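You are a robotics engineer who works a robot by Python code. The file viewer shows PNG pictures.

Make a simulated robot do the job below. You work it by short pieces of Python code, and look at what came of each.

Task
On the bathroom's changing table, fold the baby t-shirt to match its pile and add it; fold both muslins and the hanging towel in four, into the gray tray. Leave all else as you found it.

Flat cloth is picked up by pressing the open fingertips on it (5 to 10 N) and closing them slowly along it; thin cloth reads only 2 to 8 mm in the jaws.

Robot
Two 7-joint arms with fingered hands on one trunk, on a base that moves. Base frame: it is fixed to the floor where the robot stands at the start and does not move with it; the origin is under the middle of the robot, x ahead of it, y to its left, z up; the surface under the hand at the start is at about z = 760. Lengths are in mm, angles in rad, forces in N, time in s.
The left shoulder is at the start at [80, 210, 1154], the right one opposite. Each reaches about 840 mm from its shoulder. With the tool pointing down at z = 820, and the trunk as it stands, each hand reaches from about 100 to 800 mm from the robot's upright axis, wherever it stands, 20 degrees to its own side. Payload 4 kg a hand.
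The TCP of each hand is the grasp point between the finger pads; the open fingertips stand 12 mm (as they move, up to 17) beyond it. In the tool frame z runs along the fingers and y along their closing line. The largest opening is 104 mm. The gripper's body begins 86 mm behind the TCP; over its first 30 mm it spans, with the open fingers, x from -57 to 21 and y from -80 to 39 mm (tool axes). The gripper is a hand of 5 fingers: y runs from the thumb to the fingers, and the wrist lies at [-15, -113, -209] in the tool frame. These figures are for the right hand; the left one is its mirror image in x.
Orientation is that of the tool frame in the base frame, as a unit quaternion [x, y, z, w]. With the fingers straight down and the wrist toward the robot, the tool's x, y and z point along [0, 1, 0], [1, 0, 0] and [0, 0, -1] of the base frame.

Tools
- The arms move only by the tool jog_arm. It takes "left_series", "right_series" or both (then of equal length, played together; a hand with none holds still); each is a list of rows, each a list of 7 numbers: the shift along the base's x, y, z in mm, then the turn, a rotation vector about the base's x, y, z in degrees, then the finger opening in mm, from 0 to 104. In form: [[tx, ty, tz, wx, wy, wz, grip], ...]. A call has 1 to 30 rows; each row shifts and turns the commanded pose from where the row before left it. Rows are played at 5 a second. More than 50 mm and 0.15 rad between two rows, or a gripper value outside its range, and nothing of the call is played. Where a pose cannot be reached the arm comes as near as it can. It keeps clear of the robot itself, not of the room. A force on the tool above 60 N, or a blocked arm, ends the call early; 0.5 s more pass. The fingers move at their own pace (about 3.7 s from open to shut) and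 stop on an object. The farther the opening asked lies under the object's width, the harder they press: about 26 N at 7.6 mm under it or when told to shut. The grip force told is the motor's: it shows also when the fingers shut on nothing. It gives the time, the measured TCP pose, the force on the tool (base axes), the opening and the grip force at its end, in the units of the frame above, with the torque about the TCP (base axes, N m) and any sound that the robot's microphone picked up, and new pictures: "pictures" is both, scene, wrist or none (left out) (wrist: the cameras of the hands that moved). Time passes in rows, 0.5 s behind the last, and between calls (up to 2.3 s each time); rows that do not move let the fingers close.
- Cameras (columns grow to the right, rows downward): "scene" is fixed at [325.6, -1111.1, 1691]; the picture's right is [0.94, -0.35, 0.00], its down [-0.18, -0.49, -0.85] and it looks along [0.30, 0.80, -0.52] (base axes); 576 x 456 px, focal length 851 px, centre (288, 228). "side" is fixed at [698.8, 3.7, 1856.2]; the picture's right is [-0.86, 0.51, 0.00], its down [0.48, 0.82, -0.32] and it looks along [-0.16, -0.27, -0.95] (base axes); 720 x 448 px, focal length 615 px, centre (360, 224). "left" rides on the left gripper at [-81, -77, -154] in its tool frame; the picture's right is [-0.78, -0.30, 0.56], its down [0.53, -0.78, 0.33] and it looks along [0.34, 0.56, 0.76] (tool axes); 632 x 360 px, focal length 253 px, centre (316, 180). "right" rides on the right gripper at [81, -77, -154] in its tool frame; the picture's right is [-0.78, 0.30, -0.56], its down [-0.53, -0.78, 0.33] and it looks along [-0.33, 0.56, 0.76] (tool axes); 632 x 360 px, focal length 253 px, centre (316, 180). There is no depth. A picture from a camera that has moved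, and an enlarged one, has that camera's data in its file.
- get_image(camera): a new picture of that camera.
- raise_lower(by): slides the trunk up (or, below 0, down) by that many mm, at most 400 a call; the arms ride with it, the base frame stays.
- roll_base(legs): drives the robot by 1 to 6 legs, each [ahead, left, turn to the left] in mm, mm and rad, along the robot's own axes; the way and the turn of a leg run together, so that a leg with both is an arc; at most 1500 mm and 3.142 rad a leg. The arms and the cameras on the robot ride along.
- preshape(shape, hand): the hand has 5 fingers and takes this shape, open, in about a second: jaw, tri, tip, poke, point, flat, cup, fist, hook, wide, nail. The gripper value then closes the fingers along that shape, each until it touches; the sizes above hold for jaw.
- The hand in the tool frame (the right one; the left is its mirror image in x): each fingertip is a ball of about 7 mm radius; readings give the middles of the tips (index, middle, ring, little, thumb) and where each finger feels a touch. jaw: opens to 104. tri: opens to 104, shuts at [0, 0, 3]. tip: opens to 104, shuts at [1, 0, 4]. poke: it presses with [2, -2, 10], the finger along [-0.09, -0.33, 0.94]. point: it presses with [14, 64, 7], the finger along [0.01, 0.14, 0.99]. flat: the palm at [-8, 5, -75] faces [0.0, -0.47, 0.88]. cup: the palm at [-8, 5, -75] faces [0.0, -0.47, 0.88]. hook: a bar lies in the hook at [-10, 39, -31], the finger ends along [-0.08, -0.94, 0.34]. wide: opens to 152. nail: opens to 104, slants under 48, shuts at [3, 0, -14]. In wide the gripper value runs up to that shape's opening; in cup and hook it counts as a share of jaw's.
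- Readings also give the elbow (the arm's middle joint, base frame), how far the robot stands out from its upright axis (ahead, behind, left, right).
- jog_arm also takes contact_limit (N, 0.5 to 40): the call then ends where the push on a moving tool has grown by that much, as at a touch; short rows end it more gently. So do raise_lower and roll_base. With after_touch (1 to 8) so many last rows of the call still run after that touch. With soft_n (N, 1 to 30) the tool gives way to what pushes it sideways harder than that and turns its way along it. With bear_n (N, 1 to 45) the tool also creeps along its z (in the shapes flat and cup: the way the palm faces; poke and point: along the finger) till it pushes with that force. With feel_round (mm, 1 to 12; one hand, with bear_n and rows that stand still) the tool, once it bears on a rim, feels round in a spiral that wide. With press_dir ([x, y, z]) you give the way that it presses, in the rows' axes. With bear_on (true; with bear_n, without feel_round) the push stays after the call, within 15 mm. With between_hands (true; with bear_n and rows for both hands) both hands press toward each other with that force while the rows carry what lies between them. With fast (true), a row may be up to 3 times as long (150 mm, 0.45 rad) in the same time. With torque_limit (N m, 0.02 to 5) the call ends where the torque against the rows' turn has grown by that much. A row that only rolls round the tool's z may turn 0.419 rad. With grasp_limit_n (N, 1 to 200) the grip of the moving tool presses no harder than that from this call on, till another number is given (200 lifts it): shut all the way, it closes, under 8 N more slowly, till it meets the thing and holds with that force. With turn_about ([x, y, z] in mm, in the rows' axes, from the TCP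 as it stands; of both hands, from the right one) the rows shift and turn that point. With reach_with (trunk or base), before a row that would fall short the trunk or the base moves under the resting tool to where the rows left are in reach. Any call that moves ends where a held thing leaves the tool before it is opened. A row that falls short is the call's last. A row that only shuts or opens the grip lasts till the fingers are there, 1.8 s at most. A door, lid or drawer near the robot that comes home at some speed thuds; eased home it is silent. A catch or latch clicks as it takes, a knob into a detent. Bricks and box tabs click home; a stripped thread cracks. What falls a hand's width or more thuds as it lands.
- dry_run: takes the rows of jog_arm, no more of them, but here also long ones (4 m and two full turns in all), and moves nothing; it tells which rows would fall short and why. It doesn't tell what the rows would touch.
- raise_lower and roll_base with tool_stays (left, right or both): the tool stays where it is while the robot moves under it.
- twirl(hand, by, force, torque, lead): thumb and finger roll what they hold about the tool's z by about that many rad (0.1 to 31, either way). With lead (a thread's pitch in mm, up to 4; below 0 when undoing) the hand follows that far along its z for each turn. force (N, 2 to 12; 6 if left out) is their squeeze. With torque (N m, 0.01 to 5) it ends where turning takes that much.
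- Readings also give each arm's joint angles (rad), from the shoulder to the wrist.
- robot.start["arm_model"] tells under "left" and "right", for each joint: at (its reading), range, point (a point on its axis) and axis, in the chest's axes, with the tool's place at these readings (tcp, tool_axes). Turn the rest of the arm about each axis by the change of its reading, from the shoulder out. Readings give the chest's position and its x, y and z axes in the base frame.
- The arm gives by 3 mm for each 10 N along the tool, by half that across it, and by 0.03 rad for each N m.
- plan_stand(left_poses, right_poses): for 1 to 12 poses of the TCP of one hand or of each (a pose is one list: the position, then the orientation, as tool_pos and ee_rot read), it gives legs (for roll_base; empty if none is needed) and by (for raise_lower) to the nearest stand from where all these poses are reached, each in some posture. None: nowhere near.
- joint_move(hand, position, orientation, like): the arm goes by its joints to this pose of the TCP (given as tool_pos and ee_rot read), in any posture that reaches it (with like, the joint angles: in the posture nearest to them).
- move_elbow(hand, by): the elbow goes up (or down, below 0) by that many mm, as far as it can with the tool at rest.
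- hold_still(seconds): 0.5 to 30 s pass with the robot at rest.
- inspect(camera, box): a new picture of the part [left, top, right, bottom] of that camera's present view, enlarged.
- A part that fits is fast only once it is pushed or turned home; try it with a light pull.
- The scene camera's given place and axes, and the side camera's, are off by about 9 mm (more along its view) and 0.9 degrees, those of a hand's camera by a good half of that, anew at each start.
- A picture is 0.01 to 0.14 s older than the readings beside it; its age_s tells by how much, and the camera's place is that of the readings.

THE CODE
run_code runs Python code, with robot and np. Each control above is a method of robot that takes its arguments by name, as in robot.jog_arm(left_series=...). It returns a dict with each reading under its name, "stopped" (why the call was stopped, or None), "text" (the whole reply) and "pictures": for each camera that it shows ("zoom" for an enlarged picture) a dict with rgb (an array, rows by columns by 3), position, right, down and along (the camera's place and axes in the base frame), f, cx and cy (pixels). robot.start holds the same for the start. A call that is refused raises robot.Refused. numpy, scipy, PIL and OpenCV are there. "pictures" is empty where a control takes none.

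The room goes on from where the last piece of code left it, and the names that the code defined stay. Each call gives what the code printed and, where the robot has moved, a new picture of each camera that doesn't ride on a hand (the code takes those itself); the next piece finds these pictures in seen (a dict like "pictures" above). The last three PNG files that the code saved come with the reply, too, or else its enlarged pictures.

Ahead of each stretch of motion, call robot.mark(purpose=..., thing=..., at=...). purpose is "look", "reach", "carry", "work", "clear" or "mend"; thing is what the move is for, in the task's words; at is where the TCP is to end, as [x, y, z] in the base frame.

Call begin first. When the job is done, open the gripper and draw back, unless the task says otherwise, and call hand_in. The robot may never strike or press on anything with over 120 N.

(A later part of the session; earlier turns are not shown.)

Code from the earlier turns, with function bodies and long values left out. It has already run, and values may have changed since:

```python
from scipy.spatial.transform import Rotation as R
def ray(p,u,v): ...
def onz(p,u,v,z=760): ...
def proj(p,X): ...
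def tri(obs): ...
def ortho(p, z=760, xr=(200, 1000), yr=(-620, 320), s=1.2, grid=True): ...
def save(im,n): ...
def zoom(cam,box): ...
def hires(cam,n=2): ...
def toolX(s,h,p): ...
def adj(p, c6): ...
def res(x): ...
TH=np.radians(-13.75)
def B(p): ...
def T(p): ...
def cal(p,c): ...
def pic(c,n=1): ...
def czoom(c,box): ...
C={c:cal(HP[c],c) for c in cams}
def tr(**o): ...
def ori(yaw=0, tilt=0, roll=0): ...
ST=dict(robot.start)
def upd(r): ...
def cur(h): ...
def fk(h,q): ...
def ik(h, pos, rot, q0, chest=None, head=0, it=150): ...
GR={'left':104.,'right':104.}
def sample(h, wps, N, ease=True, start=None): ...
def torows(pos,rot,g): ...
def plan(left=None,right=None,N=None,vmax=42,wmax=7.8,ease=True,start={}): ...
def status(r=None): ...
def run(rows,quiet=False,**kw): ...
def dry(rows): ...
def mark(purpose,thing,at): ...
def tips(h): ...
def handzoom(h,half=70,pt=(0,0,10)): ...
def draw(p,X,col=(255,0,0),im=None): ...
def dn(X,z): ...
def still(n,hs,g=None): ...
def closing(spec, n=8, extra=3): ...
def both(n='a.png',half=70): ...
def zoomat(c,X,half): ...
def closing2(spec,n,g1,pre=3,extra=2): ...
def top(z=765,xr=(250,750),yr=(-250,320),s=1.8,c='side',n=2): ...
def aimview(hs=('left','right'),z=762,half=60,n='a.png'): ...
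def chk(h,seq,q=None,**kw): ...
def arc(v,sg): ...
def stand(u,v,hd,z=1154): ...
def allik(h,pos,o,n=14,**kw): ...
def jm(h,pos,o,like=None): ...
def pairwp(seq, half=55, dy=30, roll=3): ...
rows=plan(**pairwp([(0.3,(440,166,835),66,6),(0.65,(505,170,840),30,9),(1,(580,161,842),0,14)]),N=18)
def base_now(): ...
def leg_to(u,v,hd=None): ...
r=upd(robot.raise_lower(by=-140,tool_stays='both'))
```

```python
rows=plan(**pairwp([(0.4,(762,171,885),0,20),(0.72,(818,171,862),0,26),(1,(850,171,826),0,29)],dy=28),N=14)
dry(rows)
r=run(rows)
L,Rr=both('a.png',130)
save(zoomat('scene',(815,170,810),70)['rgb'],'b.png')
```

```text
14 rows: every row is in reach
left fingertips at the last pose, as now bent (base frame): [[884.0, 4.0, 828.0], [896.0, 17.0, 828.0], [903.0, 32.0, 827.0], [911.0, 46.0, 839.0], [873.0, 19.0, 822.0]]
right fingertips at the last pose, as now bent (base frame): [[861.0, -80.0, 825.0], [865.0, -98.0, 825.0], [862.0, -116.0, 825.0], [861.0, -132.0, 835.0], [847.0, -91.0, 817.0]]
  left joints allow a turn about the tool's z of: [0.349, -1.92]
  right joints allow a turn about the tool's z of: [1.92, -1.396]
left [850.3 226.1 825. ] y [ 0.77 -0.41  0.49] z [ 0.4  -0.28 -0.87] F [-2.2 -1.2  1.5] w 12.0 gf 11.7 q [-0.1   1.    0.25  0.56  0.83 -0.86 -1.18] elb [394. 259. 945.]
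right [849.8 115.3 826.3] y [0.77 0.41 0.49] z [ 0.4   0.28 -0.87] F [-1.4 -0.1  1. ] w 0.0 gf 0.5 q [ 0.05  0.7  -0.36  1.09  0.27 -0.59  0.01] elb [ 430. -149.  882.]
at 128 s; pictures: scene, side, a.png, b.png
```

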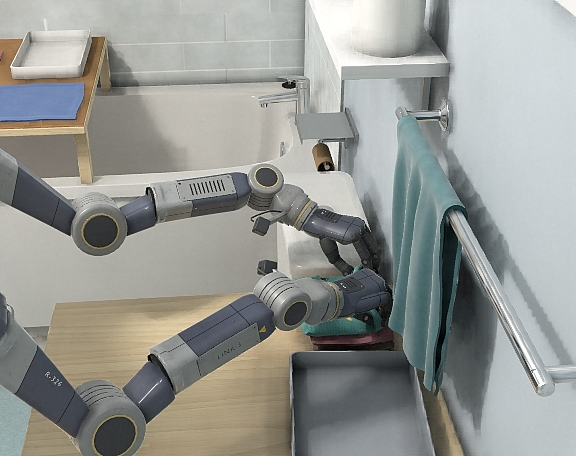

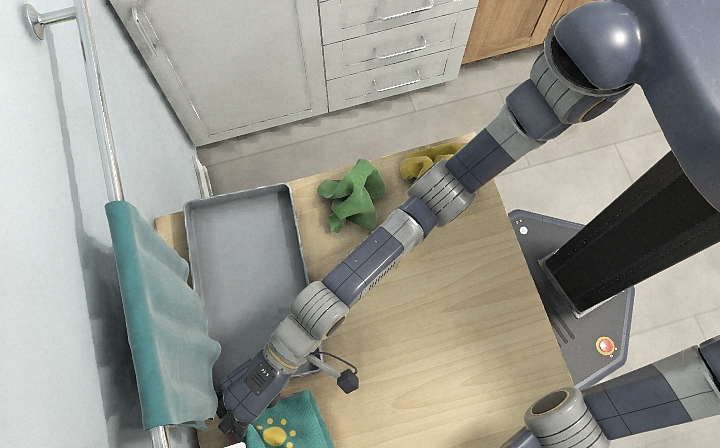

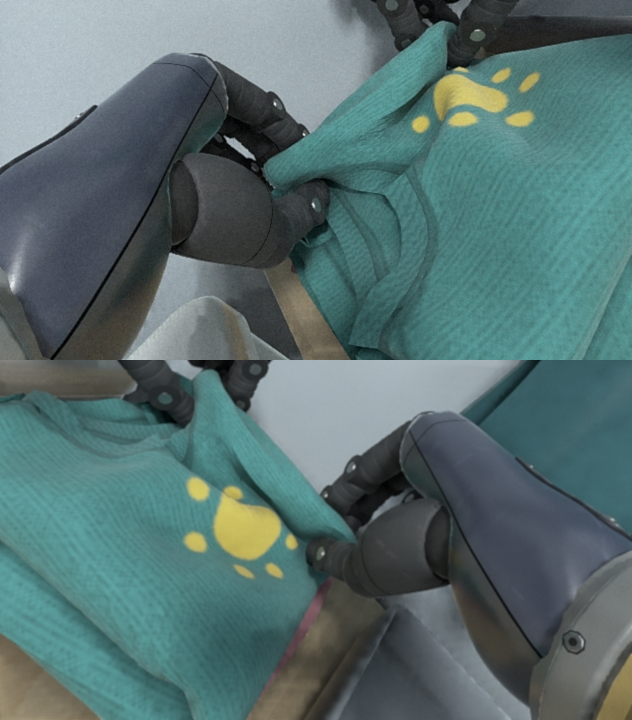

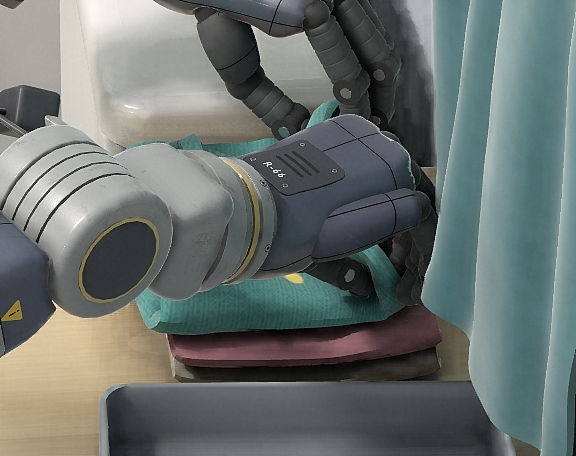

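```python
Z=zoomat('side',(780,130,800),60)
save(np.hstack([ortho(Z,797,(690,910),(50,290),2.5),ortho(C['side'],788,(690,910),(50,290),2.5)]),'a.png')
save(np.hstack([ortho(pic('left',2),797,(690,910),(50,290),2.5),ortho(pic('right',2),797,(690,910),(50,290),2.5)]),'b.png')
```

```text
at 128 s; pictures: a.png, b.png
```

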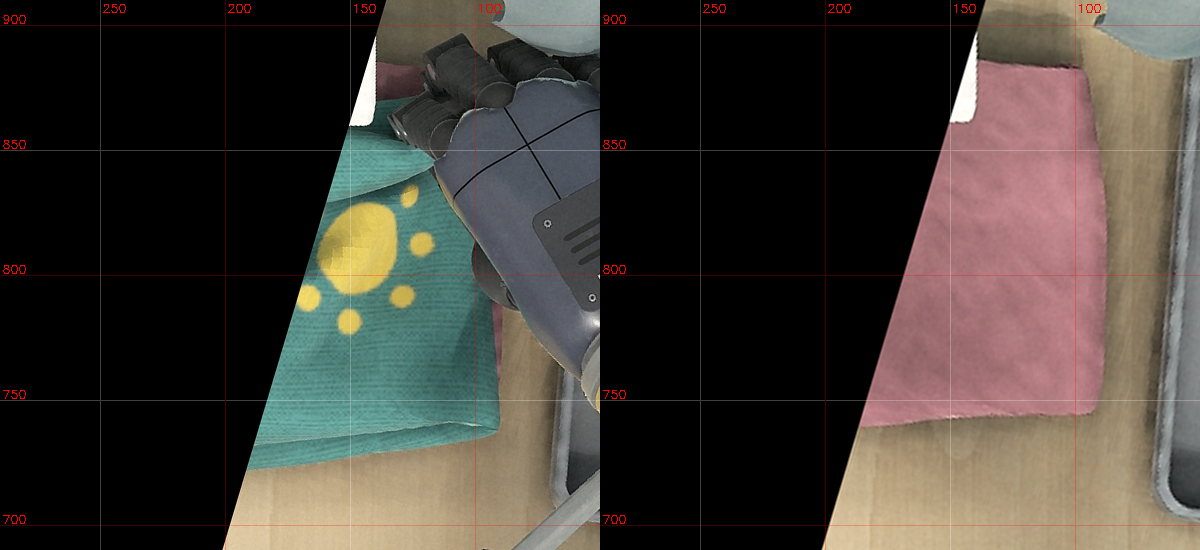

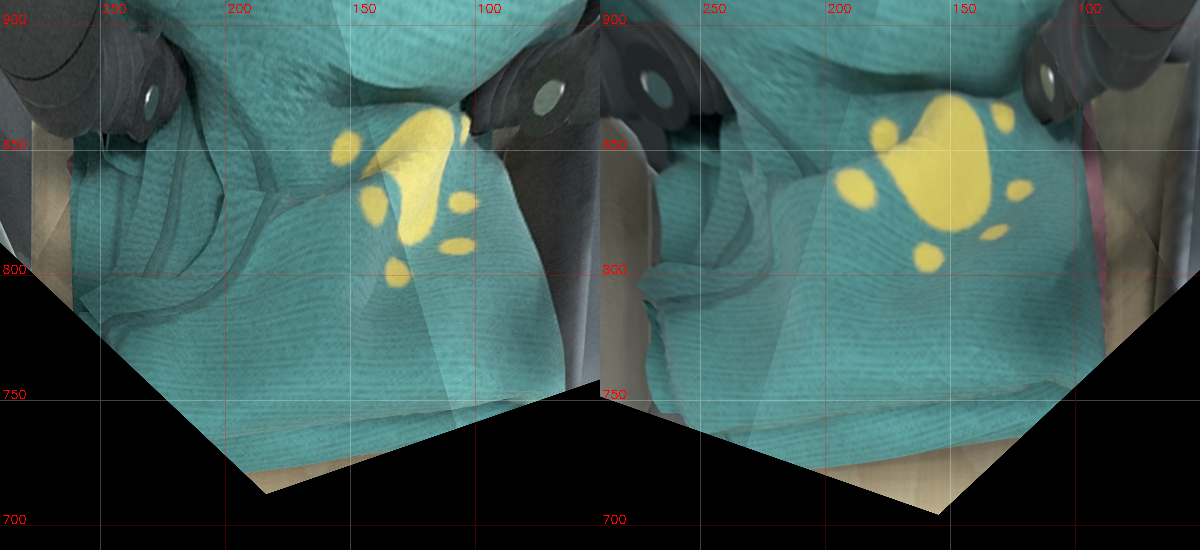

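```python
rows=plan(left=[(1,(869,223,826),ori(-28,28,-3),None)],right=[(1,(859,113,825),ori(26,28,3),None)],N=4)
dry(rows);r=run(rows,quiet=True)
mark('clear','baby t-shirt on its pile',(866,118,830))
rows=plan(left=[(1,(879,218,831),ori(-26,28,-3),28)],right=[(1,(869,118,830),ori(24,28,3),28)],N=6,ease=False)
dry(rows);r=run(rows)
L,Rr=both('a.png',110)
save(zoomat('scene',(815,170,810),70)['rgb'],'b.png')
```

```text
4 rows: every row is in reach
left fingertips at the last pose, as now bent (base frame): [[902.0, -4.0, 829.0], [913.0, 10.0, 829.0], [921.0, 24.0, 828.0], [928.0, 39.0, 840.0], [891.0, 11.0, 823.0]]
right fingertips at the last pose, as now bent (base frame): [[870.0, -85.0, 824.0], [873.0, -103.0, 823.0], [869.0, -121.0, 823.0], [869.0, -136.0, 834.0], [855.0, -96.0, 817.0]]
6 rows: every row is in reach
left fingertips at the last pose, as now bent (base frame): [[911.0, -11.0, 834.0], [921.0, 3.0, 834.0], [929.0, 18.0, 833.0], [936.0, 33.0, 845.0], [899.0, 4.0, 829.0]]
right fingertips at the last pose, as now bent (base frame): [[881.0, -83.0, 830.0], [884.0, -101.0, 829.0], [879.0, -119.0, 829.0], [878.0, -134.0, 840.0], [866.0, -93.0, 823.0]]
  left joints allow a turn about the tool's z of: [0.175, -1.571]
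  right joints allow a turn about the tool's z of: [1.571, -1.222]
left [877.8 217.7 831.2] y [ 0.8  -0.39  0.47] z [ 0.4  -0.25 -0.88] F [-0.8 -0.2  1. ] w 26.6 gf 0.1 q [-0.11  1.13  0.25  0.34  0.82 -0.75 -1.2 ] elb [416. 260. 978.]
right [869.1 117.8 829.9] y [0.81 0.36 0.47] z [ 0.41  0.24 -0.88] F [-0.9 -1.9  1.2] w 26.7 gf 0.0 q [-0.01  0.76 -0.31  1.    0.14 -0.6   0.14] elb [ 443. -135.  894.]
at 132 s; pictures: scene, side, a.png, b.png
```

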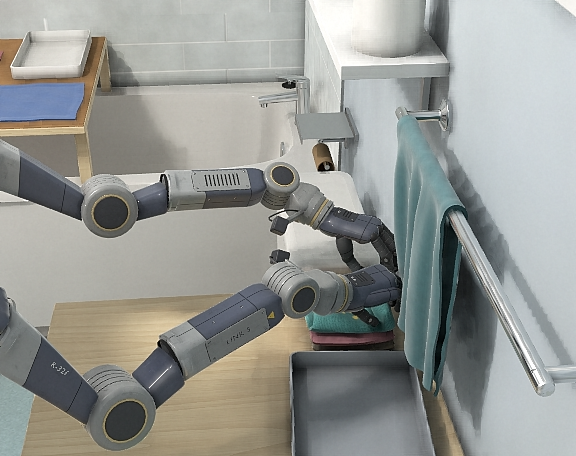

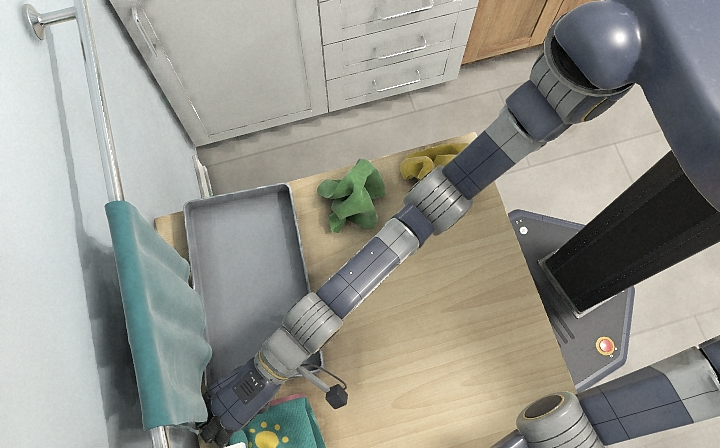

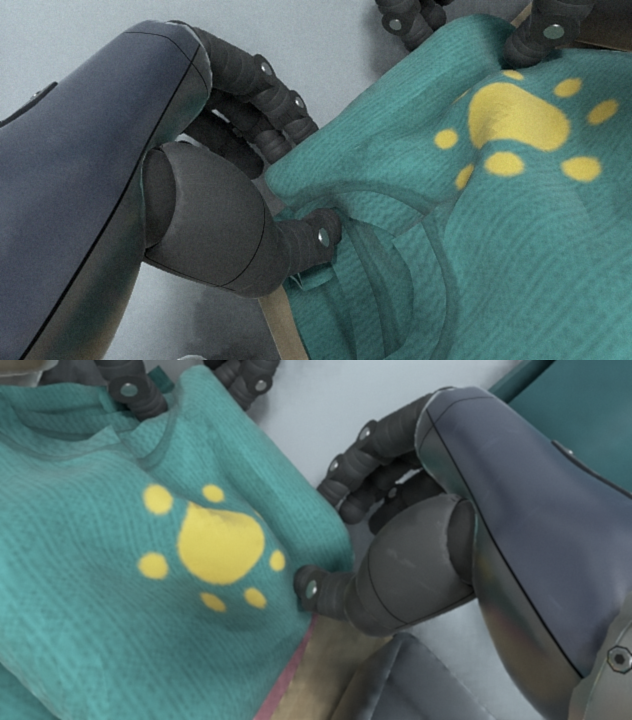

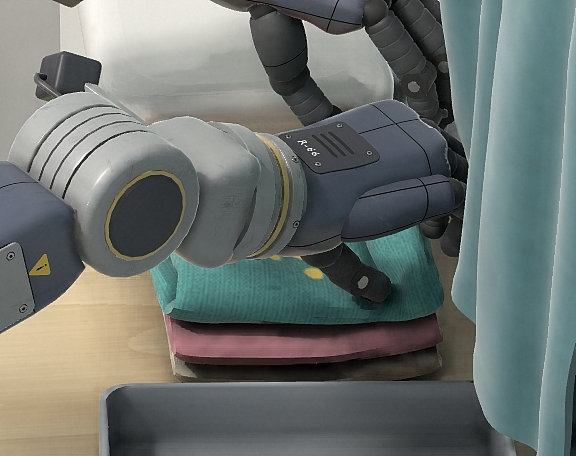

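```python
rows=plan(left=[(0.35,(877,218,858),None,38),(0.6,(845,222,880),None,40),(1,(745,240,905),ori(-26,22,0),44)],right=[(0.35,(868,119,857),None,38),(0.6,(832,112,878),None,40),(1,(725,70,905),ori(20,22,0),44)],N=11)
dry(rows);r=run(rows)
L,Rr=both('a.png',150)
save(zoomat('scene',(815,170,810),60)['rgb'],'b.png')
save(np.hstack([ortho(pic('left',2),808,(690,930),(50,290),2.5),ortho(pic('right',2),808,(690,930),(50,290),2.5)]),'c.png')
```

```text
11 rows: every row is in reach
left fingertips at the last pose, as now bent (base frame): [[794.0, 38.0, 910.0], [805.0, 51.0, 910.0], [814.0, 64.0, 912.0], [821.0, 77.0, 925.0], [767.0, 69.0, 894.0]]
right fingertips at the last pose, as now bent (base frame): [[741.0, -96.0, 908.0], [744.0, -113.0, 909.0], [744.0, -130.0, 913.0], [743.0, -145.0, 924.0], [702.0, -106.0, 893.0]]
  left joints allow a turn about the tool's z of: [1.571, -2.967]
  right joints allow a turn about the tool's z of: [3.142, -3.491]
left [745.5 239.4 905.9] y [ 0.83 -0.41  0.37] z [ 0.33 -0.16 -0.93] F [-0.9 -0.7  0.3] w 42.4 gf 0.0 q [-0.09  0.76  0.14  1.33  0.55 -1.28 -0.67] elb [346. 258. 894.]
right [725.5  70.8 904.5] y [0.87 0.31 0.38] z [ 0.35  0.13 -0.93] F [ 0.1  0.1 -0.2] w 41.9 gf 0.1 q [-0.03  0.52 -0.31  1.76 -0.09 -1.25  0.26] elb [ 383. -147.  855.]
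at 137 s; pictures: scene, side, a.png, b.png, c.png
```

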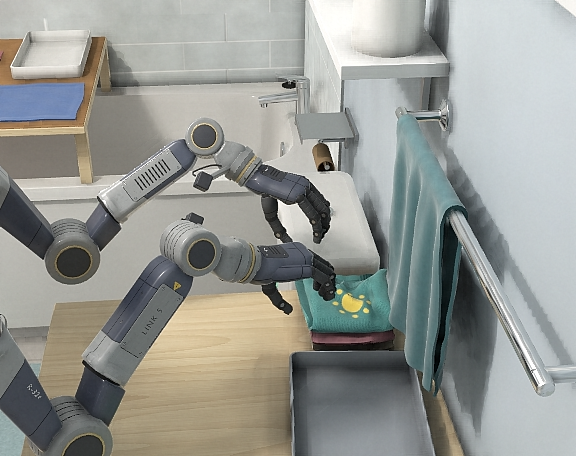

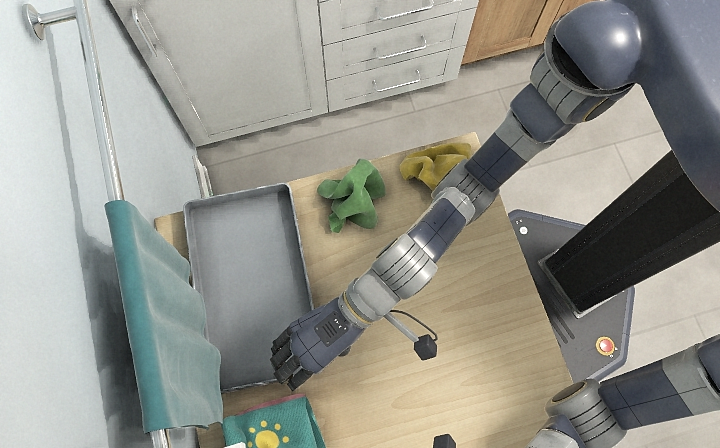

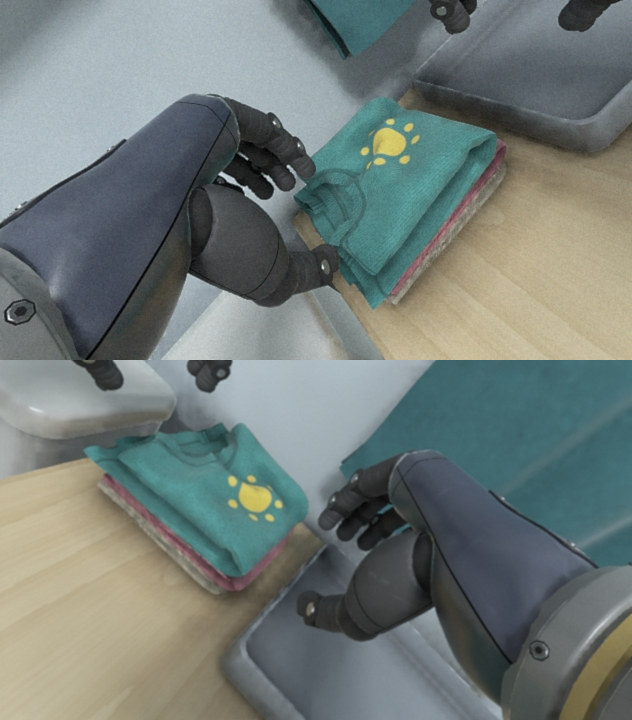

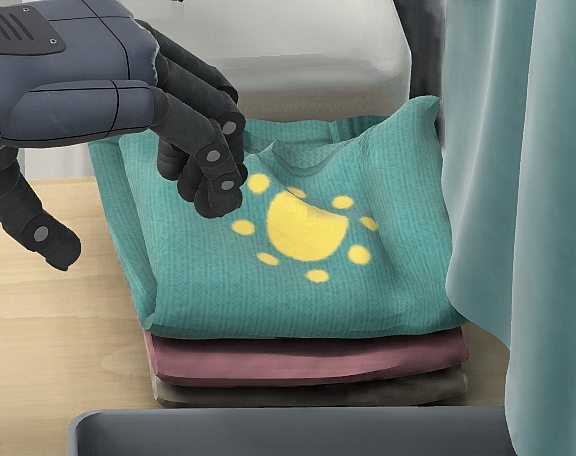

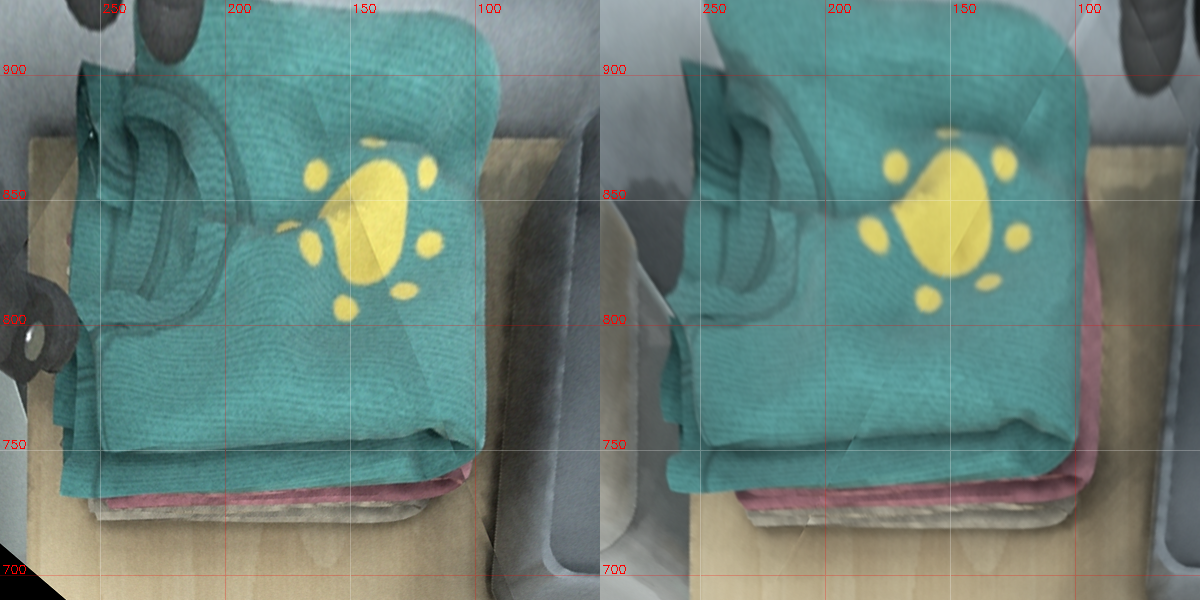

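```python
A=zoomat('left',(820,180,810),55);Bz=zoomat('right',(820,180,810),55);Sc=zoomat('scene',(815,170,810),50)
save(A['rgb'],'a.png');save(Bz['rgb'],'b.png');save(Sc['rgb'],'c.png')
```

```text
at 137 s; pictures: a.png, b.png, c.png
```

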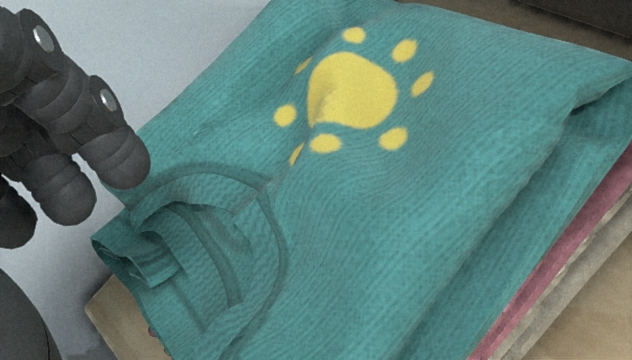

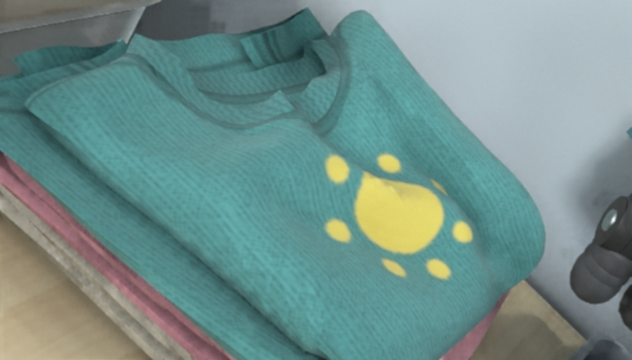

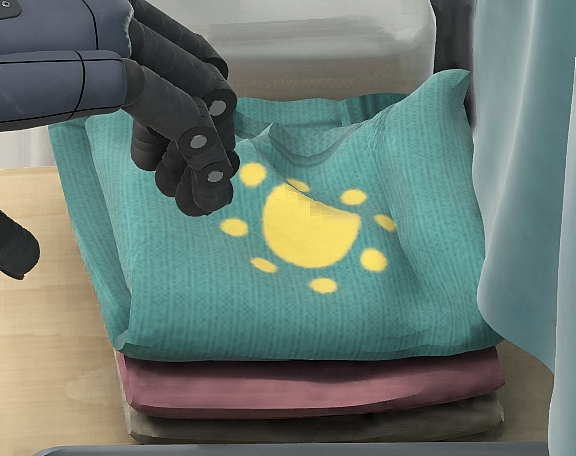

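```python
def t3(name,*o):
    X,e=tri(list(o));print(name,X.round(0),[list(np.round(a)) for a in e]);return X
t3('dot near-collar',(A,326,143),(Bz,337,168),(Sc,253,174))
t3('dot near',(A,394,138),(Bz,338,230),(Sc,234,227))
t3('dot',(A,422,83),(Bz,394,267),(Sc,264,265))
t3('dot fold',(A,404,50),(Bz,439,269),(Sc,323,286))
t3('dot',(A,353,35),(Bz,462,232),(Sc,373,260))
t3('dot',(A,285,116),(Bz,389,163),(Sc,354,197))
t3('lump',(A,314,127),(Bz,366,173),(Sc,287,183))
t3('far shoulder',(Bz,360,12),(Sc,464,70))
t3('far hem',(A,91,238),(Bz,307,9))
t3('near shoulder',(Bz,27,101),(Sc,85,121))
```

```text
dot near-collar [802. 172. 835.] [[np.float64(2.0), np.float64(-2.0)], [np.float64(-3.0), np.float64(0.0)], [np.float64(2.0), np.float64(-1.0)]]
dot near [792. 156. 823.] [[np.float64(1.0), np.float64(-2.0)], [np.float64(-3.0), np.float64(1.0)], [np.float64(2.0), np.float64(-1.0)]]
dot [800. 133. 822.] [[np.float64(1.0), np.float64(-2.0)], [np.float64(-3.0), np.float64(1.0)], [np.float64(2.0), np.float64(-1.0)]]
dot fold [821. 123. 819.] [[np.float64(2.0), np.float64(-2.0)], [np.float64(-3.0), np.float64(0.0)], [np.float64(2.0), np.float64(-1.0)]]
dot [839. 127. 826.] [[np.float64(2.0), np.float64(-2.0)], [np.float64(-2.0), np.float64(-0.0)], [np.float64(2.0), np.float64(-1.0)]]
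dot [840. 167. 825.] [[np.float64(2.0), np.float64(-2.0)], [np.float64(-3.0), np.float64(-0.0)], [np.float64(1.0), np.float64(-0.0)]]
lump [814. 167. 833.] [[np.float64(3.0), np.float64(-5.0)], [np.float64(-6.0), np.float64(-3.0)], [np.float64(2.0), np.float64(0.0)]]
far shoulder [893. 231. 835.] [[np.float64(0.0), np.float64(-1.0)], [np.float64(-0.0), np.float64(2.0)]]
far hem [906. 257. 808.] [[np.float64(-0.0), np.float64(-0.0)], [np.float64(-0.0), np.float64(0.0)]]
near shoulder [747. 242. 815.] [[np.float64(-1.0), np.float64(4.0)], [np.float64(1.0), np.float64(-3.0)]]
at 137 s; pictures: none, as the robot has not moved
```

```python
mark('work','baby t-shirt (pat flat on its pile)',(811,180,745))
r=upd(robot.preshape(shape='flat',hand='left'));print(ST['left_fingertips'])
OF=ori(-3,28)
def palm_tcp(p,o,h='left'): return np.array(p,float)-o.apply([8 if h=='left' else -8,5,-75])
tp=palm_tcp((778,186,850),OF);print(tp,(tp+OF.apply(np.array(ST['left_fingertips']))).round(0))
rows=plan(left=[(0.4,(765,225,870),ori(-16,25),None),(1,tp,OF,None)],right=[(0.6,(735,-45,945),ori(15,20),None),(1,(730,-80,955),ori(12,18),None)],N=10)
dry(rows)
```

```text
[[-10.4, 91.6, -20.1], [11.0, 104.2, -17.0], [32.3, 90.9, -15.6], [54.0, 70.8, -31.3], [-43.8, 54.0, -45.3]]
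[808.33473726 176.39924502 781.43157272] [[879. 162. 842.]
 [893. 183. 845.]
 [883. 205. 838.]
 [859. 228. 842.]
 [832. 131. 847.]]
10 rows: every row is in reach
left fingertips at the last pose, as now bent (base frame): [[893.0, -52.0, 842.0], [910.0, -34.0, 845.0], [905.0, -11.0, 839.0], [888.0, 17.0, 843.0], [839.0, -70.0, 847.0]]
right fingertips at the last pose, as now bent (base frame): [[719.0, -246.0, 960.0], [719.0, -263.0, 960.0], [717.0, -280.0, 963.0], [715.0, -295.0, 976.0], [663.0, -251.0, 943.0]]
at 138 s; pictures: scene, side
```

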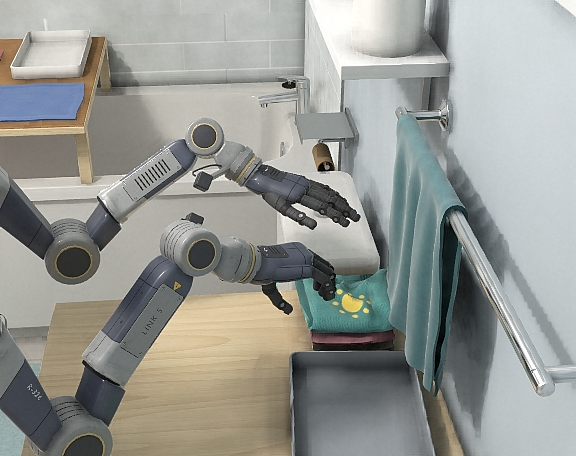

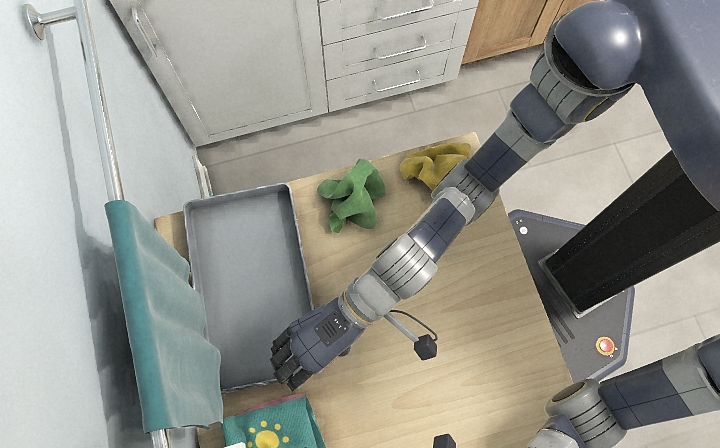

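```python
OF=ori(-3,33);tp=palm_tcp((778,186,858),OF)
rows=plan(left=[(0.45,(775,220,865),ori(-16,27),None),(1,tp,OF,None)],right=[(0.55,(735,-45,945),ori(15,20),None),(1,(730,-80,955),ori(12,18),None)],N=10)
dry(rows);r=run(rows,quiet=True)
r=run(plan(left=[(1,palm_tcp((778,186,795),OF),OF,None)],N=8,ease=False),contact_limit=10)
p,o=cur('left');print('palm',p+o.apply([8,5,-75]),tips('left').round(0))
save(zoomat('scene',(815,170,810),60)['rgb'],'b.png')
```

```text
10 rows: every row is in reach
left fingertips at the last pose, as now bent (base frame): [[893.0, -52.0, 859.0], [910.0, -34.0, 863.0], [906.0, -11.0, 856.0], [888.0, 17.0, 858.0], [839.0, -70.0, 860.0]]
right fingertips at the last pose, as now bent (base frame): [[719.0, -246.0, 961.0], [719.0, -263.0, 961.0], [717.0, -280.0, 964.0], [715.0, -295.0, 977.0], [663.0, -251.0, 943.0]]
STOPPED stopped in row 7 (left hand): the force on the tool changed by as much as was asked; the commanded pose now lies on the row's line, as far along as the tool got
  left joints allow a turn about the tool's z of: [1.571, -0.175]
  stopped in row 7 (left hand): the force on the tool changed by as much as was asked; the commanded pose now lies on the row's line, as far along as the tool got
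left [814.4 175.3 753.5] y [ 0.84 -0.04  0.54] z [ 0.54 -0.03 -0.84] F [-1.2 -1.2  4.5] w 0.0 gf 0.1 q [-0.42  0.6   0.22  0.93  0.04 -0.29 -0.18] elb [303. 200. 866.]
right [730.  -80.8 955.4] y [0.93 0.2  0.31] z [ 0.3   0.06 -0.95] F [-1.5 -0.7 -0.9] w 42.0 gf 0.0 q [ 0.24  0.6  -0.19  1.92  0.11 -1.55  0.04] elb [ 408. -181.  867.]
palm [778.19942289 185.421493   819.09483883] [[881. 159. 825.]
 [893. 182. 827.]
 [885. 204. 827.]
 [860. 228. 824.]
 [834. 133. 824.]]
at 144 s; pictures: scene, side, b.png
```

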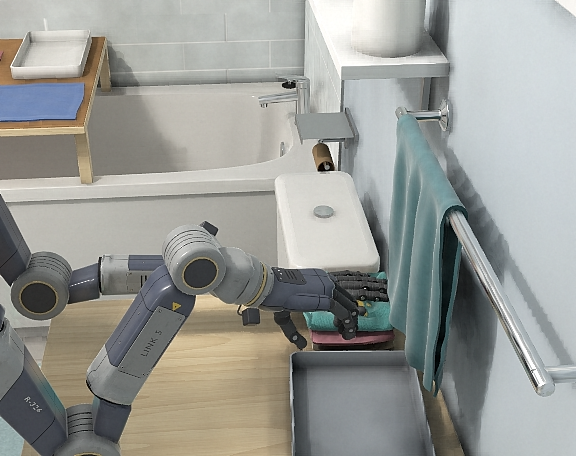

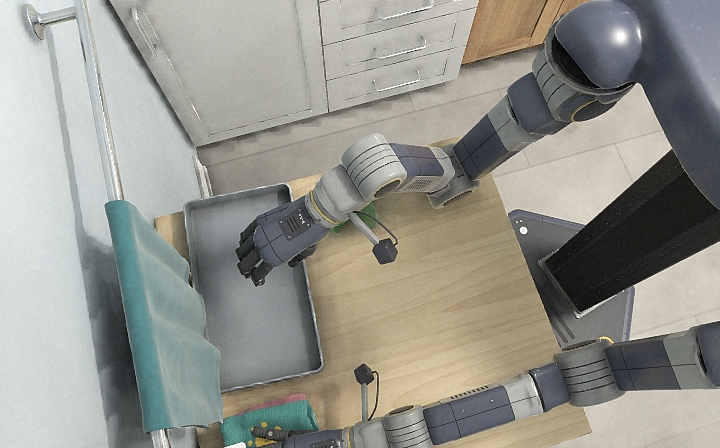

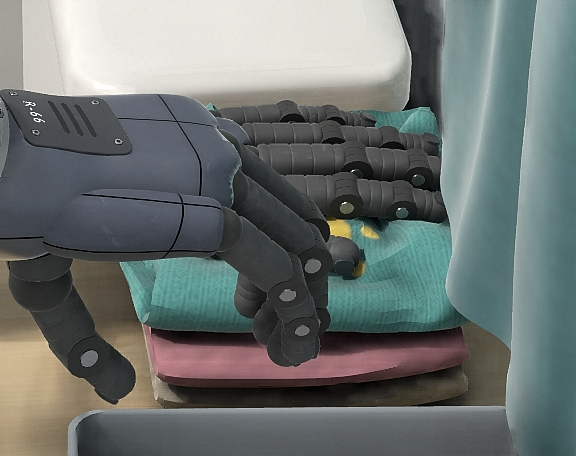

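```python
OF2=ori(-3,22)
r=run(plan(left=[(1,palm_tcp((772,188,815),OF2),OF2,None)],N=6,ease=False),contact_limit=12)
p,o=cur('left');print('palm',p+o.apply([8,5,-75]),tips('left').round(0))
mark('clear','baby t-shirt on its pile',(740,215,880))
rows=plan(left=[(0.45,p+[-4,0,55],None,None),(1,(735,225,885),ori(-15,22),None)],N=7)
r=run(rows)
A=zoomat('left',(820,180,810),65);Bz=zoomat('right',(820,180,810),50);Sc=zoomat('scene',(815,170,810),50)
save(A['rgb'],'a.png');save(Bz['rgb'],'b.png');save(Sc['rgb'],'c.png')
```

```text
left joints allow a turn about the tool's z of: [1.396, -1.571]
left [797.9 178.6 750.3] y [ 0.92 -0.05  0.4 ] z [ 0.4  -0.02 -0.92] F [ 3.8 -1.5 11.5] w 96.0 gf 0.0 q [-0.44  0.62  0.26  0.99 -0.04 -0.54 -0.13] elb [310. 195. 870.]
right [729.9 -81.2 955.4] y [0.93 0.2  0.31] z [ 0.3   0.06 -0.95] F [-1.4 -1.  -0.9] w 42.0 gf 0.1 q [ 0.24  0.6  -0.19  1.92  0.11 -1.55  0.04] elb [ 408. -181.  867.]
palm [773.07511931 187.58152504 821.11975056] [[877. 163. 815.]
 [888. 184. 812.]
 [881. 207. 814.]
 [855. 230. 814.]
 [829. 135. 815.]]
  left joints allow a turn about the tool's z of: [2.094, -2.967]
left [731.2 225.6 876. ] y [ 0.9  -0.24  0.35] z [ 0.34 -0.09 -0.94] F [-0.6 -1.2 -0.1] w 0.0 gf 0.0 q [-0.26  0.62  0.23  1.47  0.3  -1.17 -0.48] elb [314. 223. 870.]
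right [730.2 -80.7 955.4] y [0.93 0.2  0.31] z [ 0.3   0.06 -0.95] F [-1.6 -0.7 -0.8] w 42.0 gf 0.0 q [ 0.24  0.6  -0.19  1.92  0.11 -1.55  0.04] elb [ 408. -181.  867.]
at 151 s; pictures: scene, side, a.png, b.png, c.png
```

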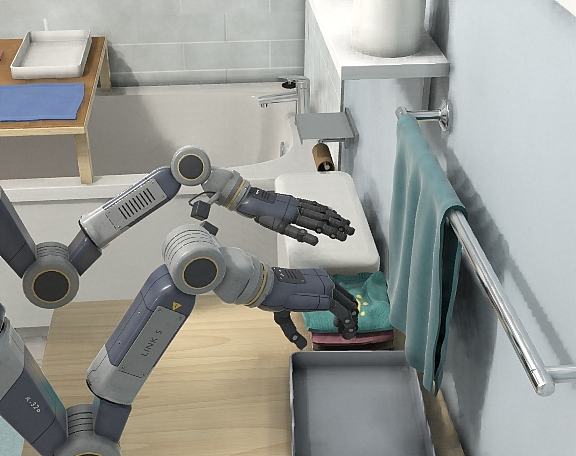

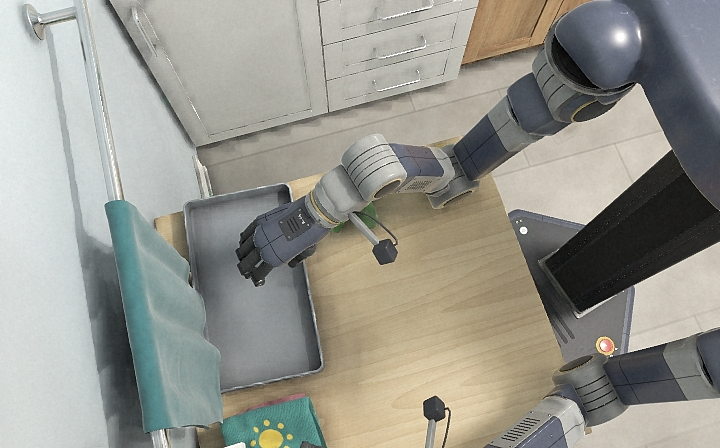

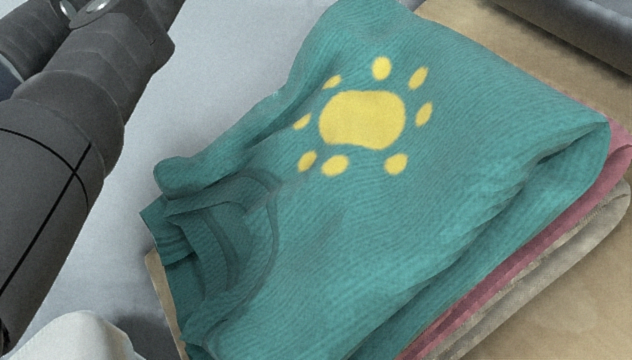

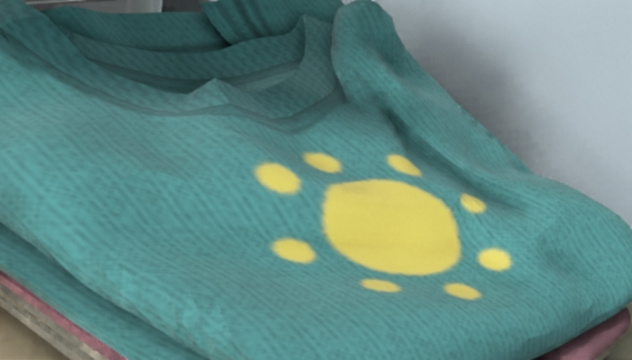

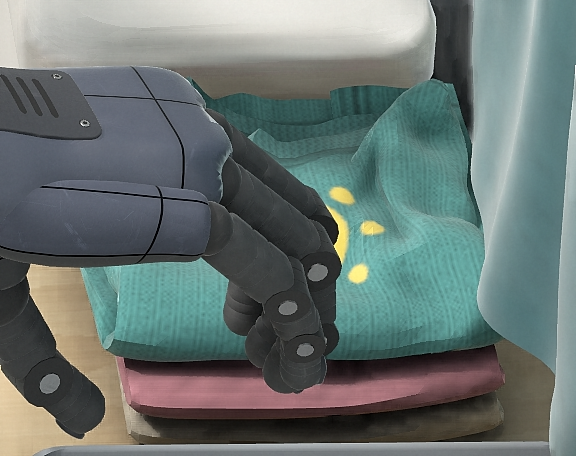

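```python
t3('dot near-collar',(A,335,165),(Bz,278,177));t3('dot near',(A,396,163),(Bz,293,250));t3('far sh',(A,165,160),(Bz,365,5),(Sc,422,82))
mark('reach','green muslin',(590,-200,1040))
r=upd(robot.raise_lower(by=90))
r=upd(robot.roll_base(legs=[leg_to(10,10,0)]))
r=upd(robot.preshape(shape='jaw',hand='left'));GR['left']=104;status(r);print(base_now(),ST['chest position'])
save(zoomat('side',(565,-225,780),42)['rgb'],'a.png');save(zoomat('side',(390,-225,780),42)['rgb'],'b.png');save(pic('right',2)['rgb'],'c.png')
```

```text
dot near-collar [797. 171. 828.] [[np.float64(1.0), np.float64(0.0)], [np.float64(0.0), np.float64(-1.0)]]
dot near [788. 154. 817.] [[np.float64(1.0), np.float64(0.0)], [np.float64(0.0), np.float64(-1.0)]]
far sh [876. 226. 834.] [[np.float64(1.0), np.float64(-0.0)], [np.float64(-1.0), np.float64(-2.0)], [np.float64(0.0), np.float64(1.0)]]
left [648.9  74.  965.9] y [ 0.82 -0.45  0.35] z [ 0.31 -0.17 -0.94] F [-0.1 -0.5  1.1] w 99.8 gf 0.0 q [-0.28  0.63  0.25  1.47  0.3  -1.17 -0.48] elb [242. 167. 961.]
right [ 574.8 -223.4 1045.1] y [ 0.95 -0.02  0.31] z [ 0.31 -0.01 -0.95] F [-1.5 -0.3 -0.2] w 42.0 gf 0.1 q [ 0.24  0.6  -0.19  1.92  0.11 -1.55  0.04] elb [ 238. -244.  957.]
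(np.float64(7.946305694715507), np.float64(7.915568571248179), np.float64(0.17090025539949044)) [13.6, 3.4, 1214.6]
at 155 s; pictures: scene, side, a.png, b.png, c.png
```

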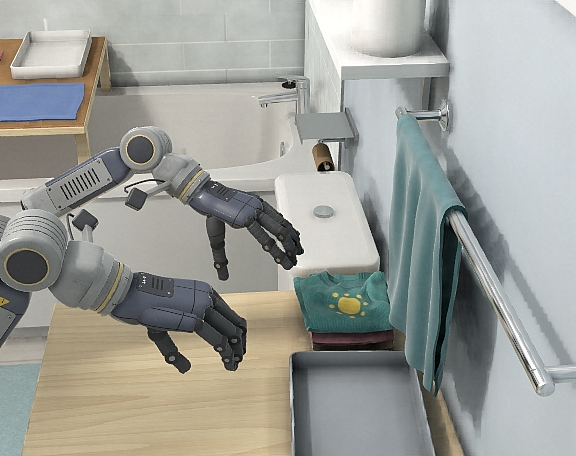

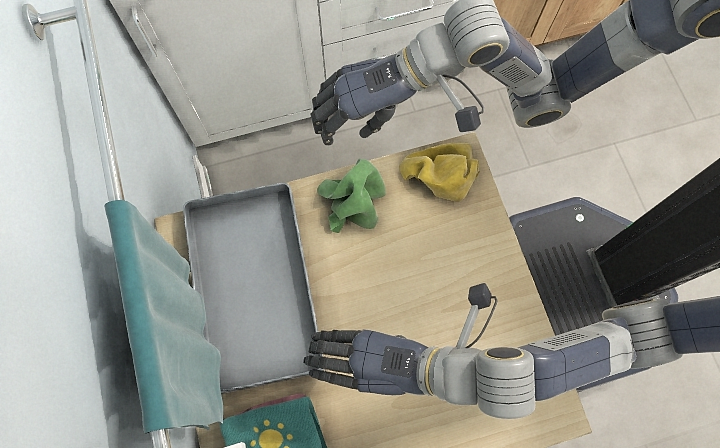

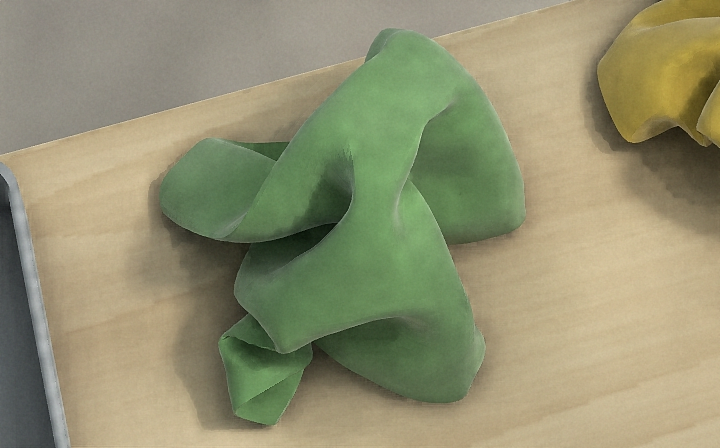

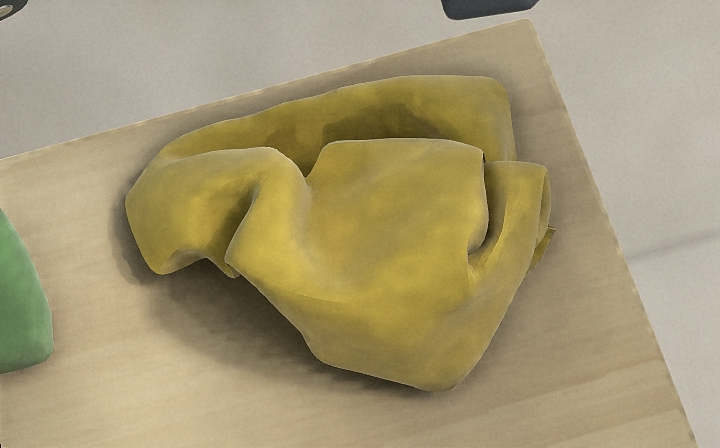

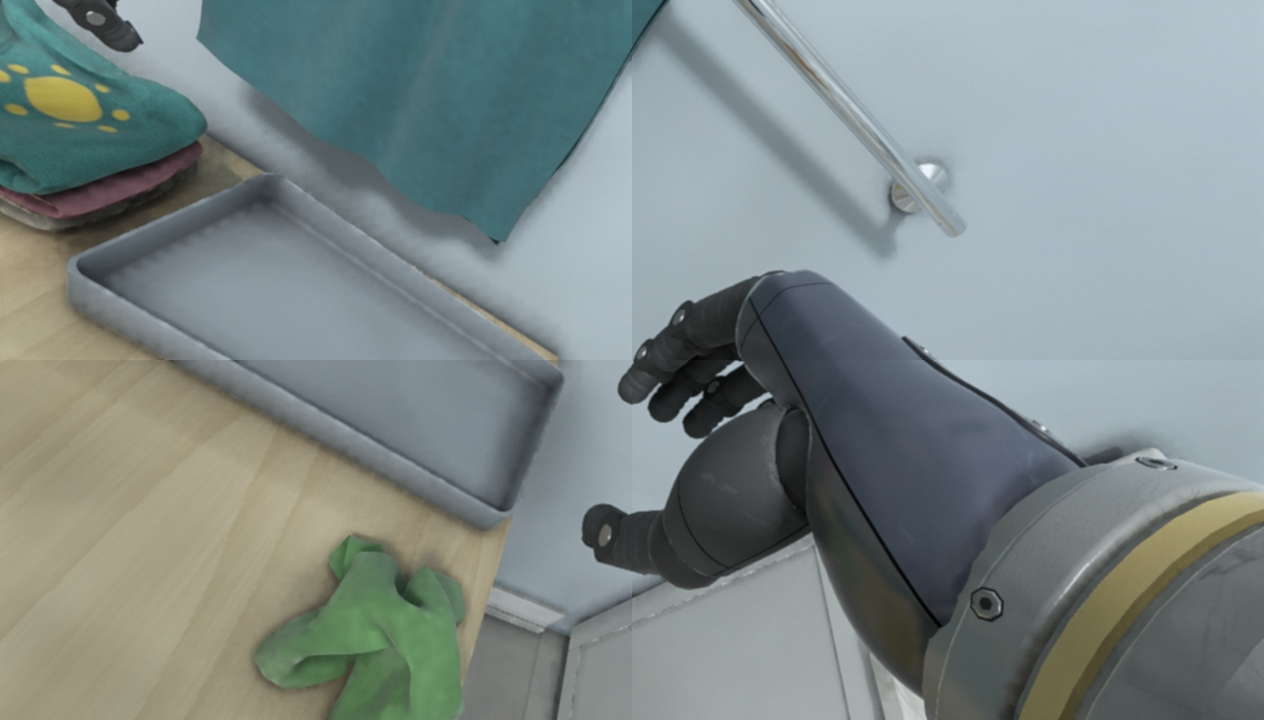

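```python
G1=zoomat('right',(575,-215,780),55);G2=zoomat('left',(565,-225,780),40);G3=zoomat('side',(610,-190,775),24)
save(G1['rgb'],'a.png');save(G2['rgb'],'b.png');save(G3['rgb'],'c.png')
```

```text
at 155 s; pictures: a.png, b.png, c.png
```

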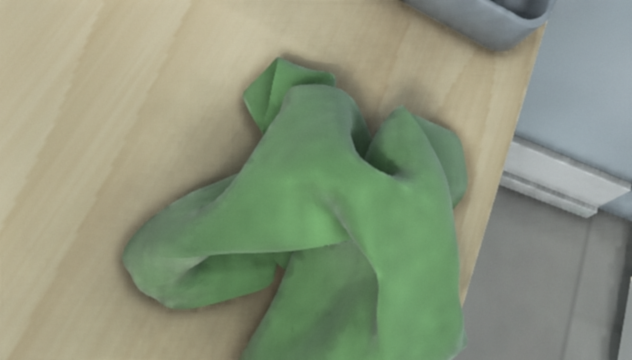

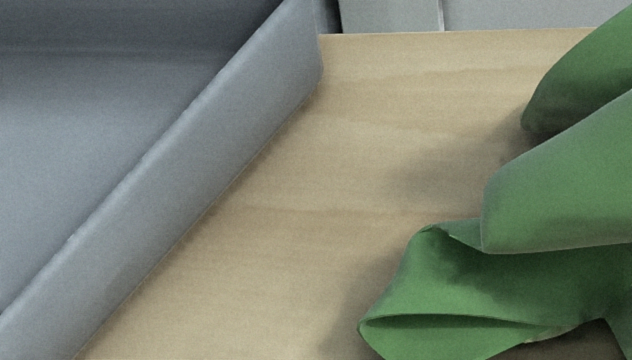

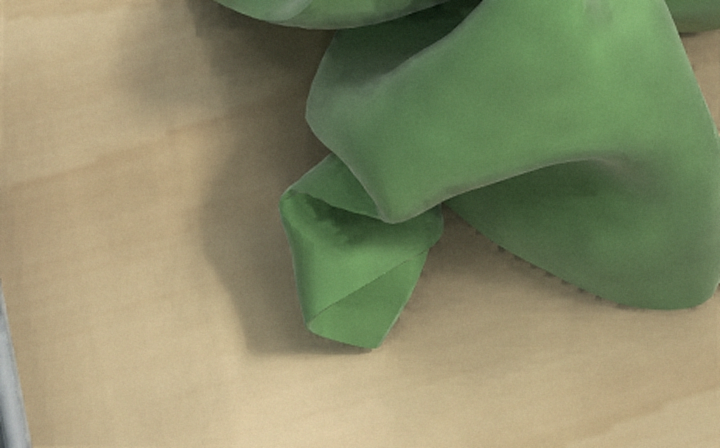

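```python
t3('apex',(G3,283,195),(G2,425,228),(G1,333,75))
t3('c1',(G3,308,328),(G2,358,325),(G1,280,57))
t3('c2',(G3,377,348),(G1,244,97))
t3('lobe',(G3,390,221),(G2,482,252),(G1,293,86))
t3('c3',(G3,425,250),(G2,530,330))
save(ortho(zoomat('side',(565,-225,780),55),772,(480,700),(-320,-120),4),'a.png')
```

```text
apex [ 623. -197.  785.] [[np.float64(3.0), np.float64(-4.0)], [np.float64(-6.0), np.float64(2.0)], [np.float64(-0.0), np.float64(0.0)]]
c1 [ 626. -174.  774.] [[np.float64(-3.0), np.float64(-8.0)], [np.float64(-3.0), np.float64(1.0)], [np.float64(-3.0), np.float64(0.0)]]
c2 [ 613. -171.  755.] [[np.float64(-3.0), np.float64(-3.0)], [np.float64(-2.0), np.float64(0.0)]]
lobe [ 606. -182.  798.] [[np.float64(-3.0), np.float64(-3.0)], [np.float64(-5.0), np.float64(-2.0)], [np.float64(-4.0), np.float64(2.0)]]
c3 [ 599. -183.  771.] [[np.float64(1.0), np.float64(-1.0)], [np.float64(-2.0), np.float64(0.0)]]
at 155 s; pictures: a.png
```

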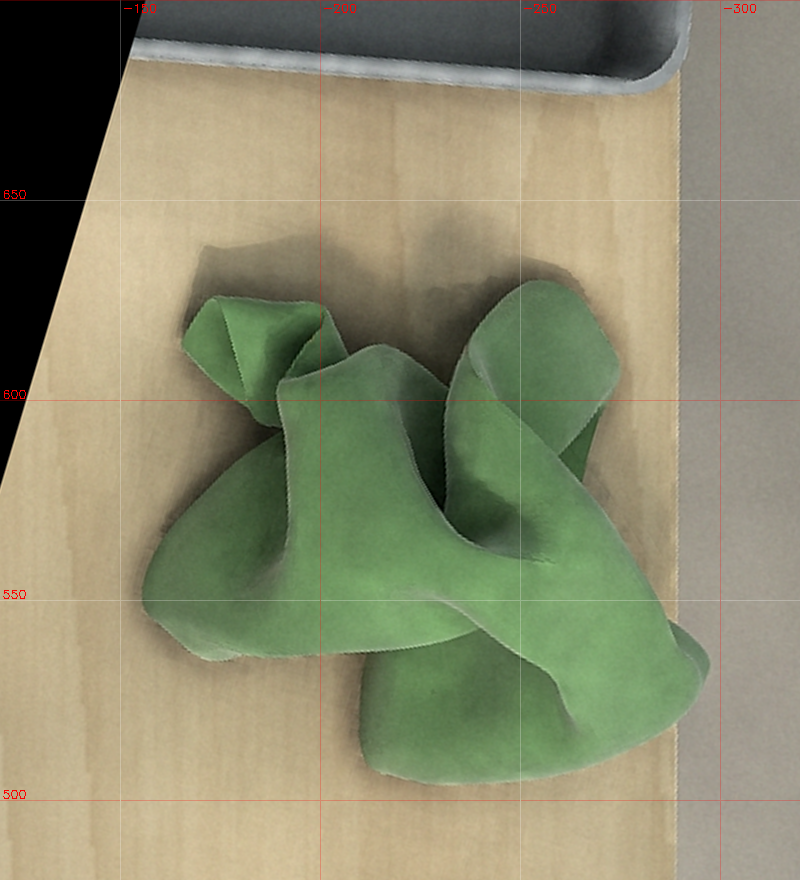

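```python
rows=plan(right=[(0.6,(612,-180,880),ori(-15,4),38),(1,(616,-176,800),ori(-20,0),36)],left=[(1,(560,170,960),ori(-55,20),60)])
dry(rows)
mark('reach','green muslin (corner)',(616,-176,773))
r=run(rows)
aimview(('right',),z=762,half=60);print(tips('right').round(1))
```

```text
9 rows: every row is in reach
left fingertips at the last pose, as now bent (base frame): [[599.0, -25.0, 980.0], [616.0, -18.0, 977.0], [633.0, -15.0, 986.0], [644.0, 2.0, 1002.0], [557.0, 72.0, 939.0]]
right fingertips at the last pose, as now bent (base frame): [[584.0, -328.0, 796.0], [574.0, -342.0, 796.0], [565.0, -356.0, 799.0], [558.0, -370.0, 812.0], [531.0, -300.0, 797.0]]
  left joints allow a turn about the tool's z of: [2.443, -4.363]
  right joints allow a turn about the tool's z of: [1.396, -1.92]
left [559.4 170.4 960.4] y [ 0.53 -0.77  0.35] z [ 0.2  -0.28 -0.94] F [-0.1 -0.8  1. ] w 70.8 gf 0.5 q [ 0.05  0.58  0.32  1.54  0.78 -1.7  -1.05] elb [239. 218. 954.]
right [ 616.1 -175.7  800. ] y [ 0.94 -0.35  0.01] z [ 0. -0. -1.] F [-0.2 -0.3 -1.1] w 35.1 gf 0.1 q [ 0.02  0.5  -0.23  1.25 -0.24 -1.18  0.59] elb [ 214. -210.  942.]
[[ 641.6 -178.   796.8]
 [ 636.  -195.   796.7]
 [ 631.4 -211.4  798.8]
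 [ 627.3 -226.2  812.3]
 [ 591.9 -166.7  798. ]]
at 158 s; pictures: scene, side, a.png
```

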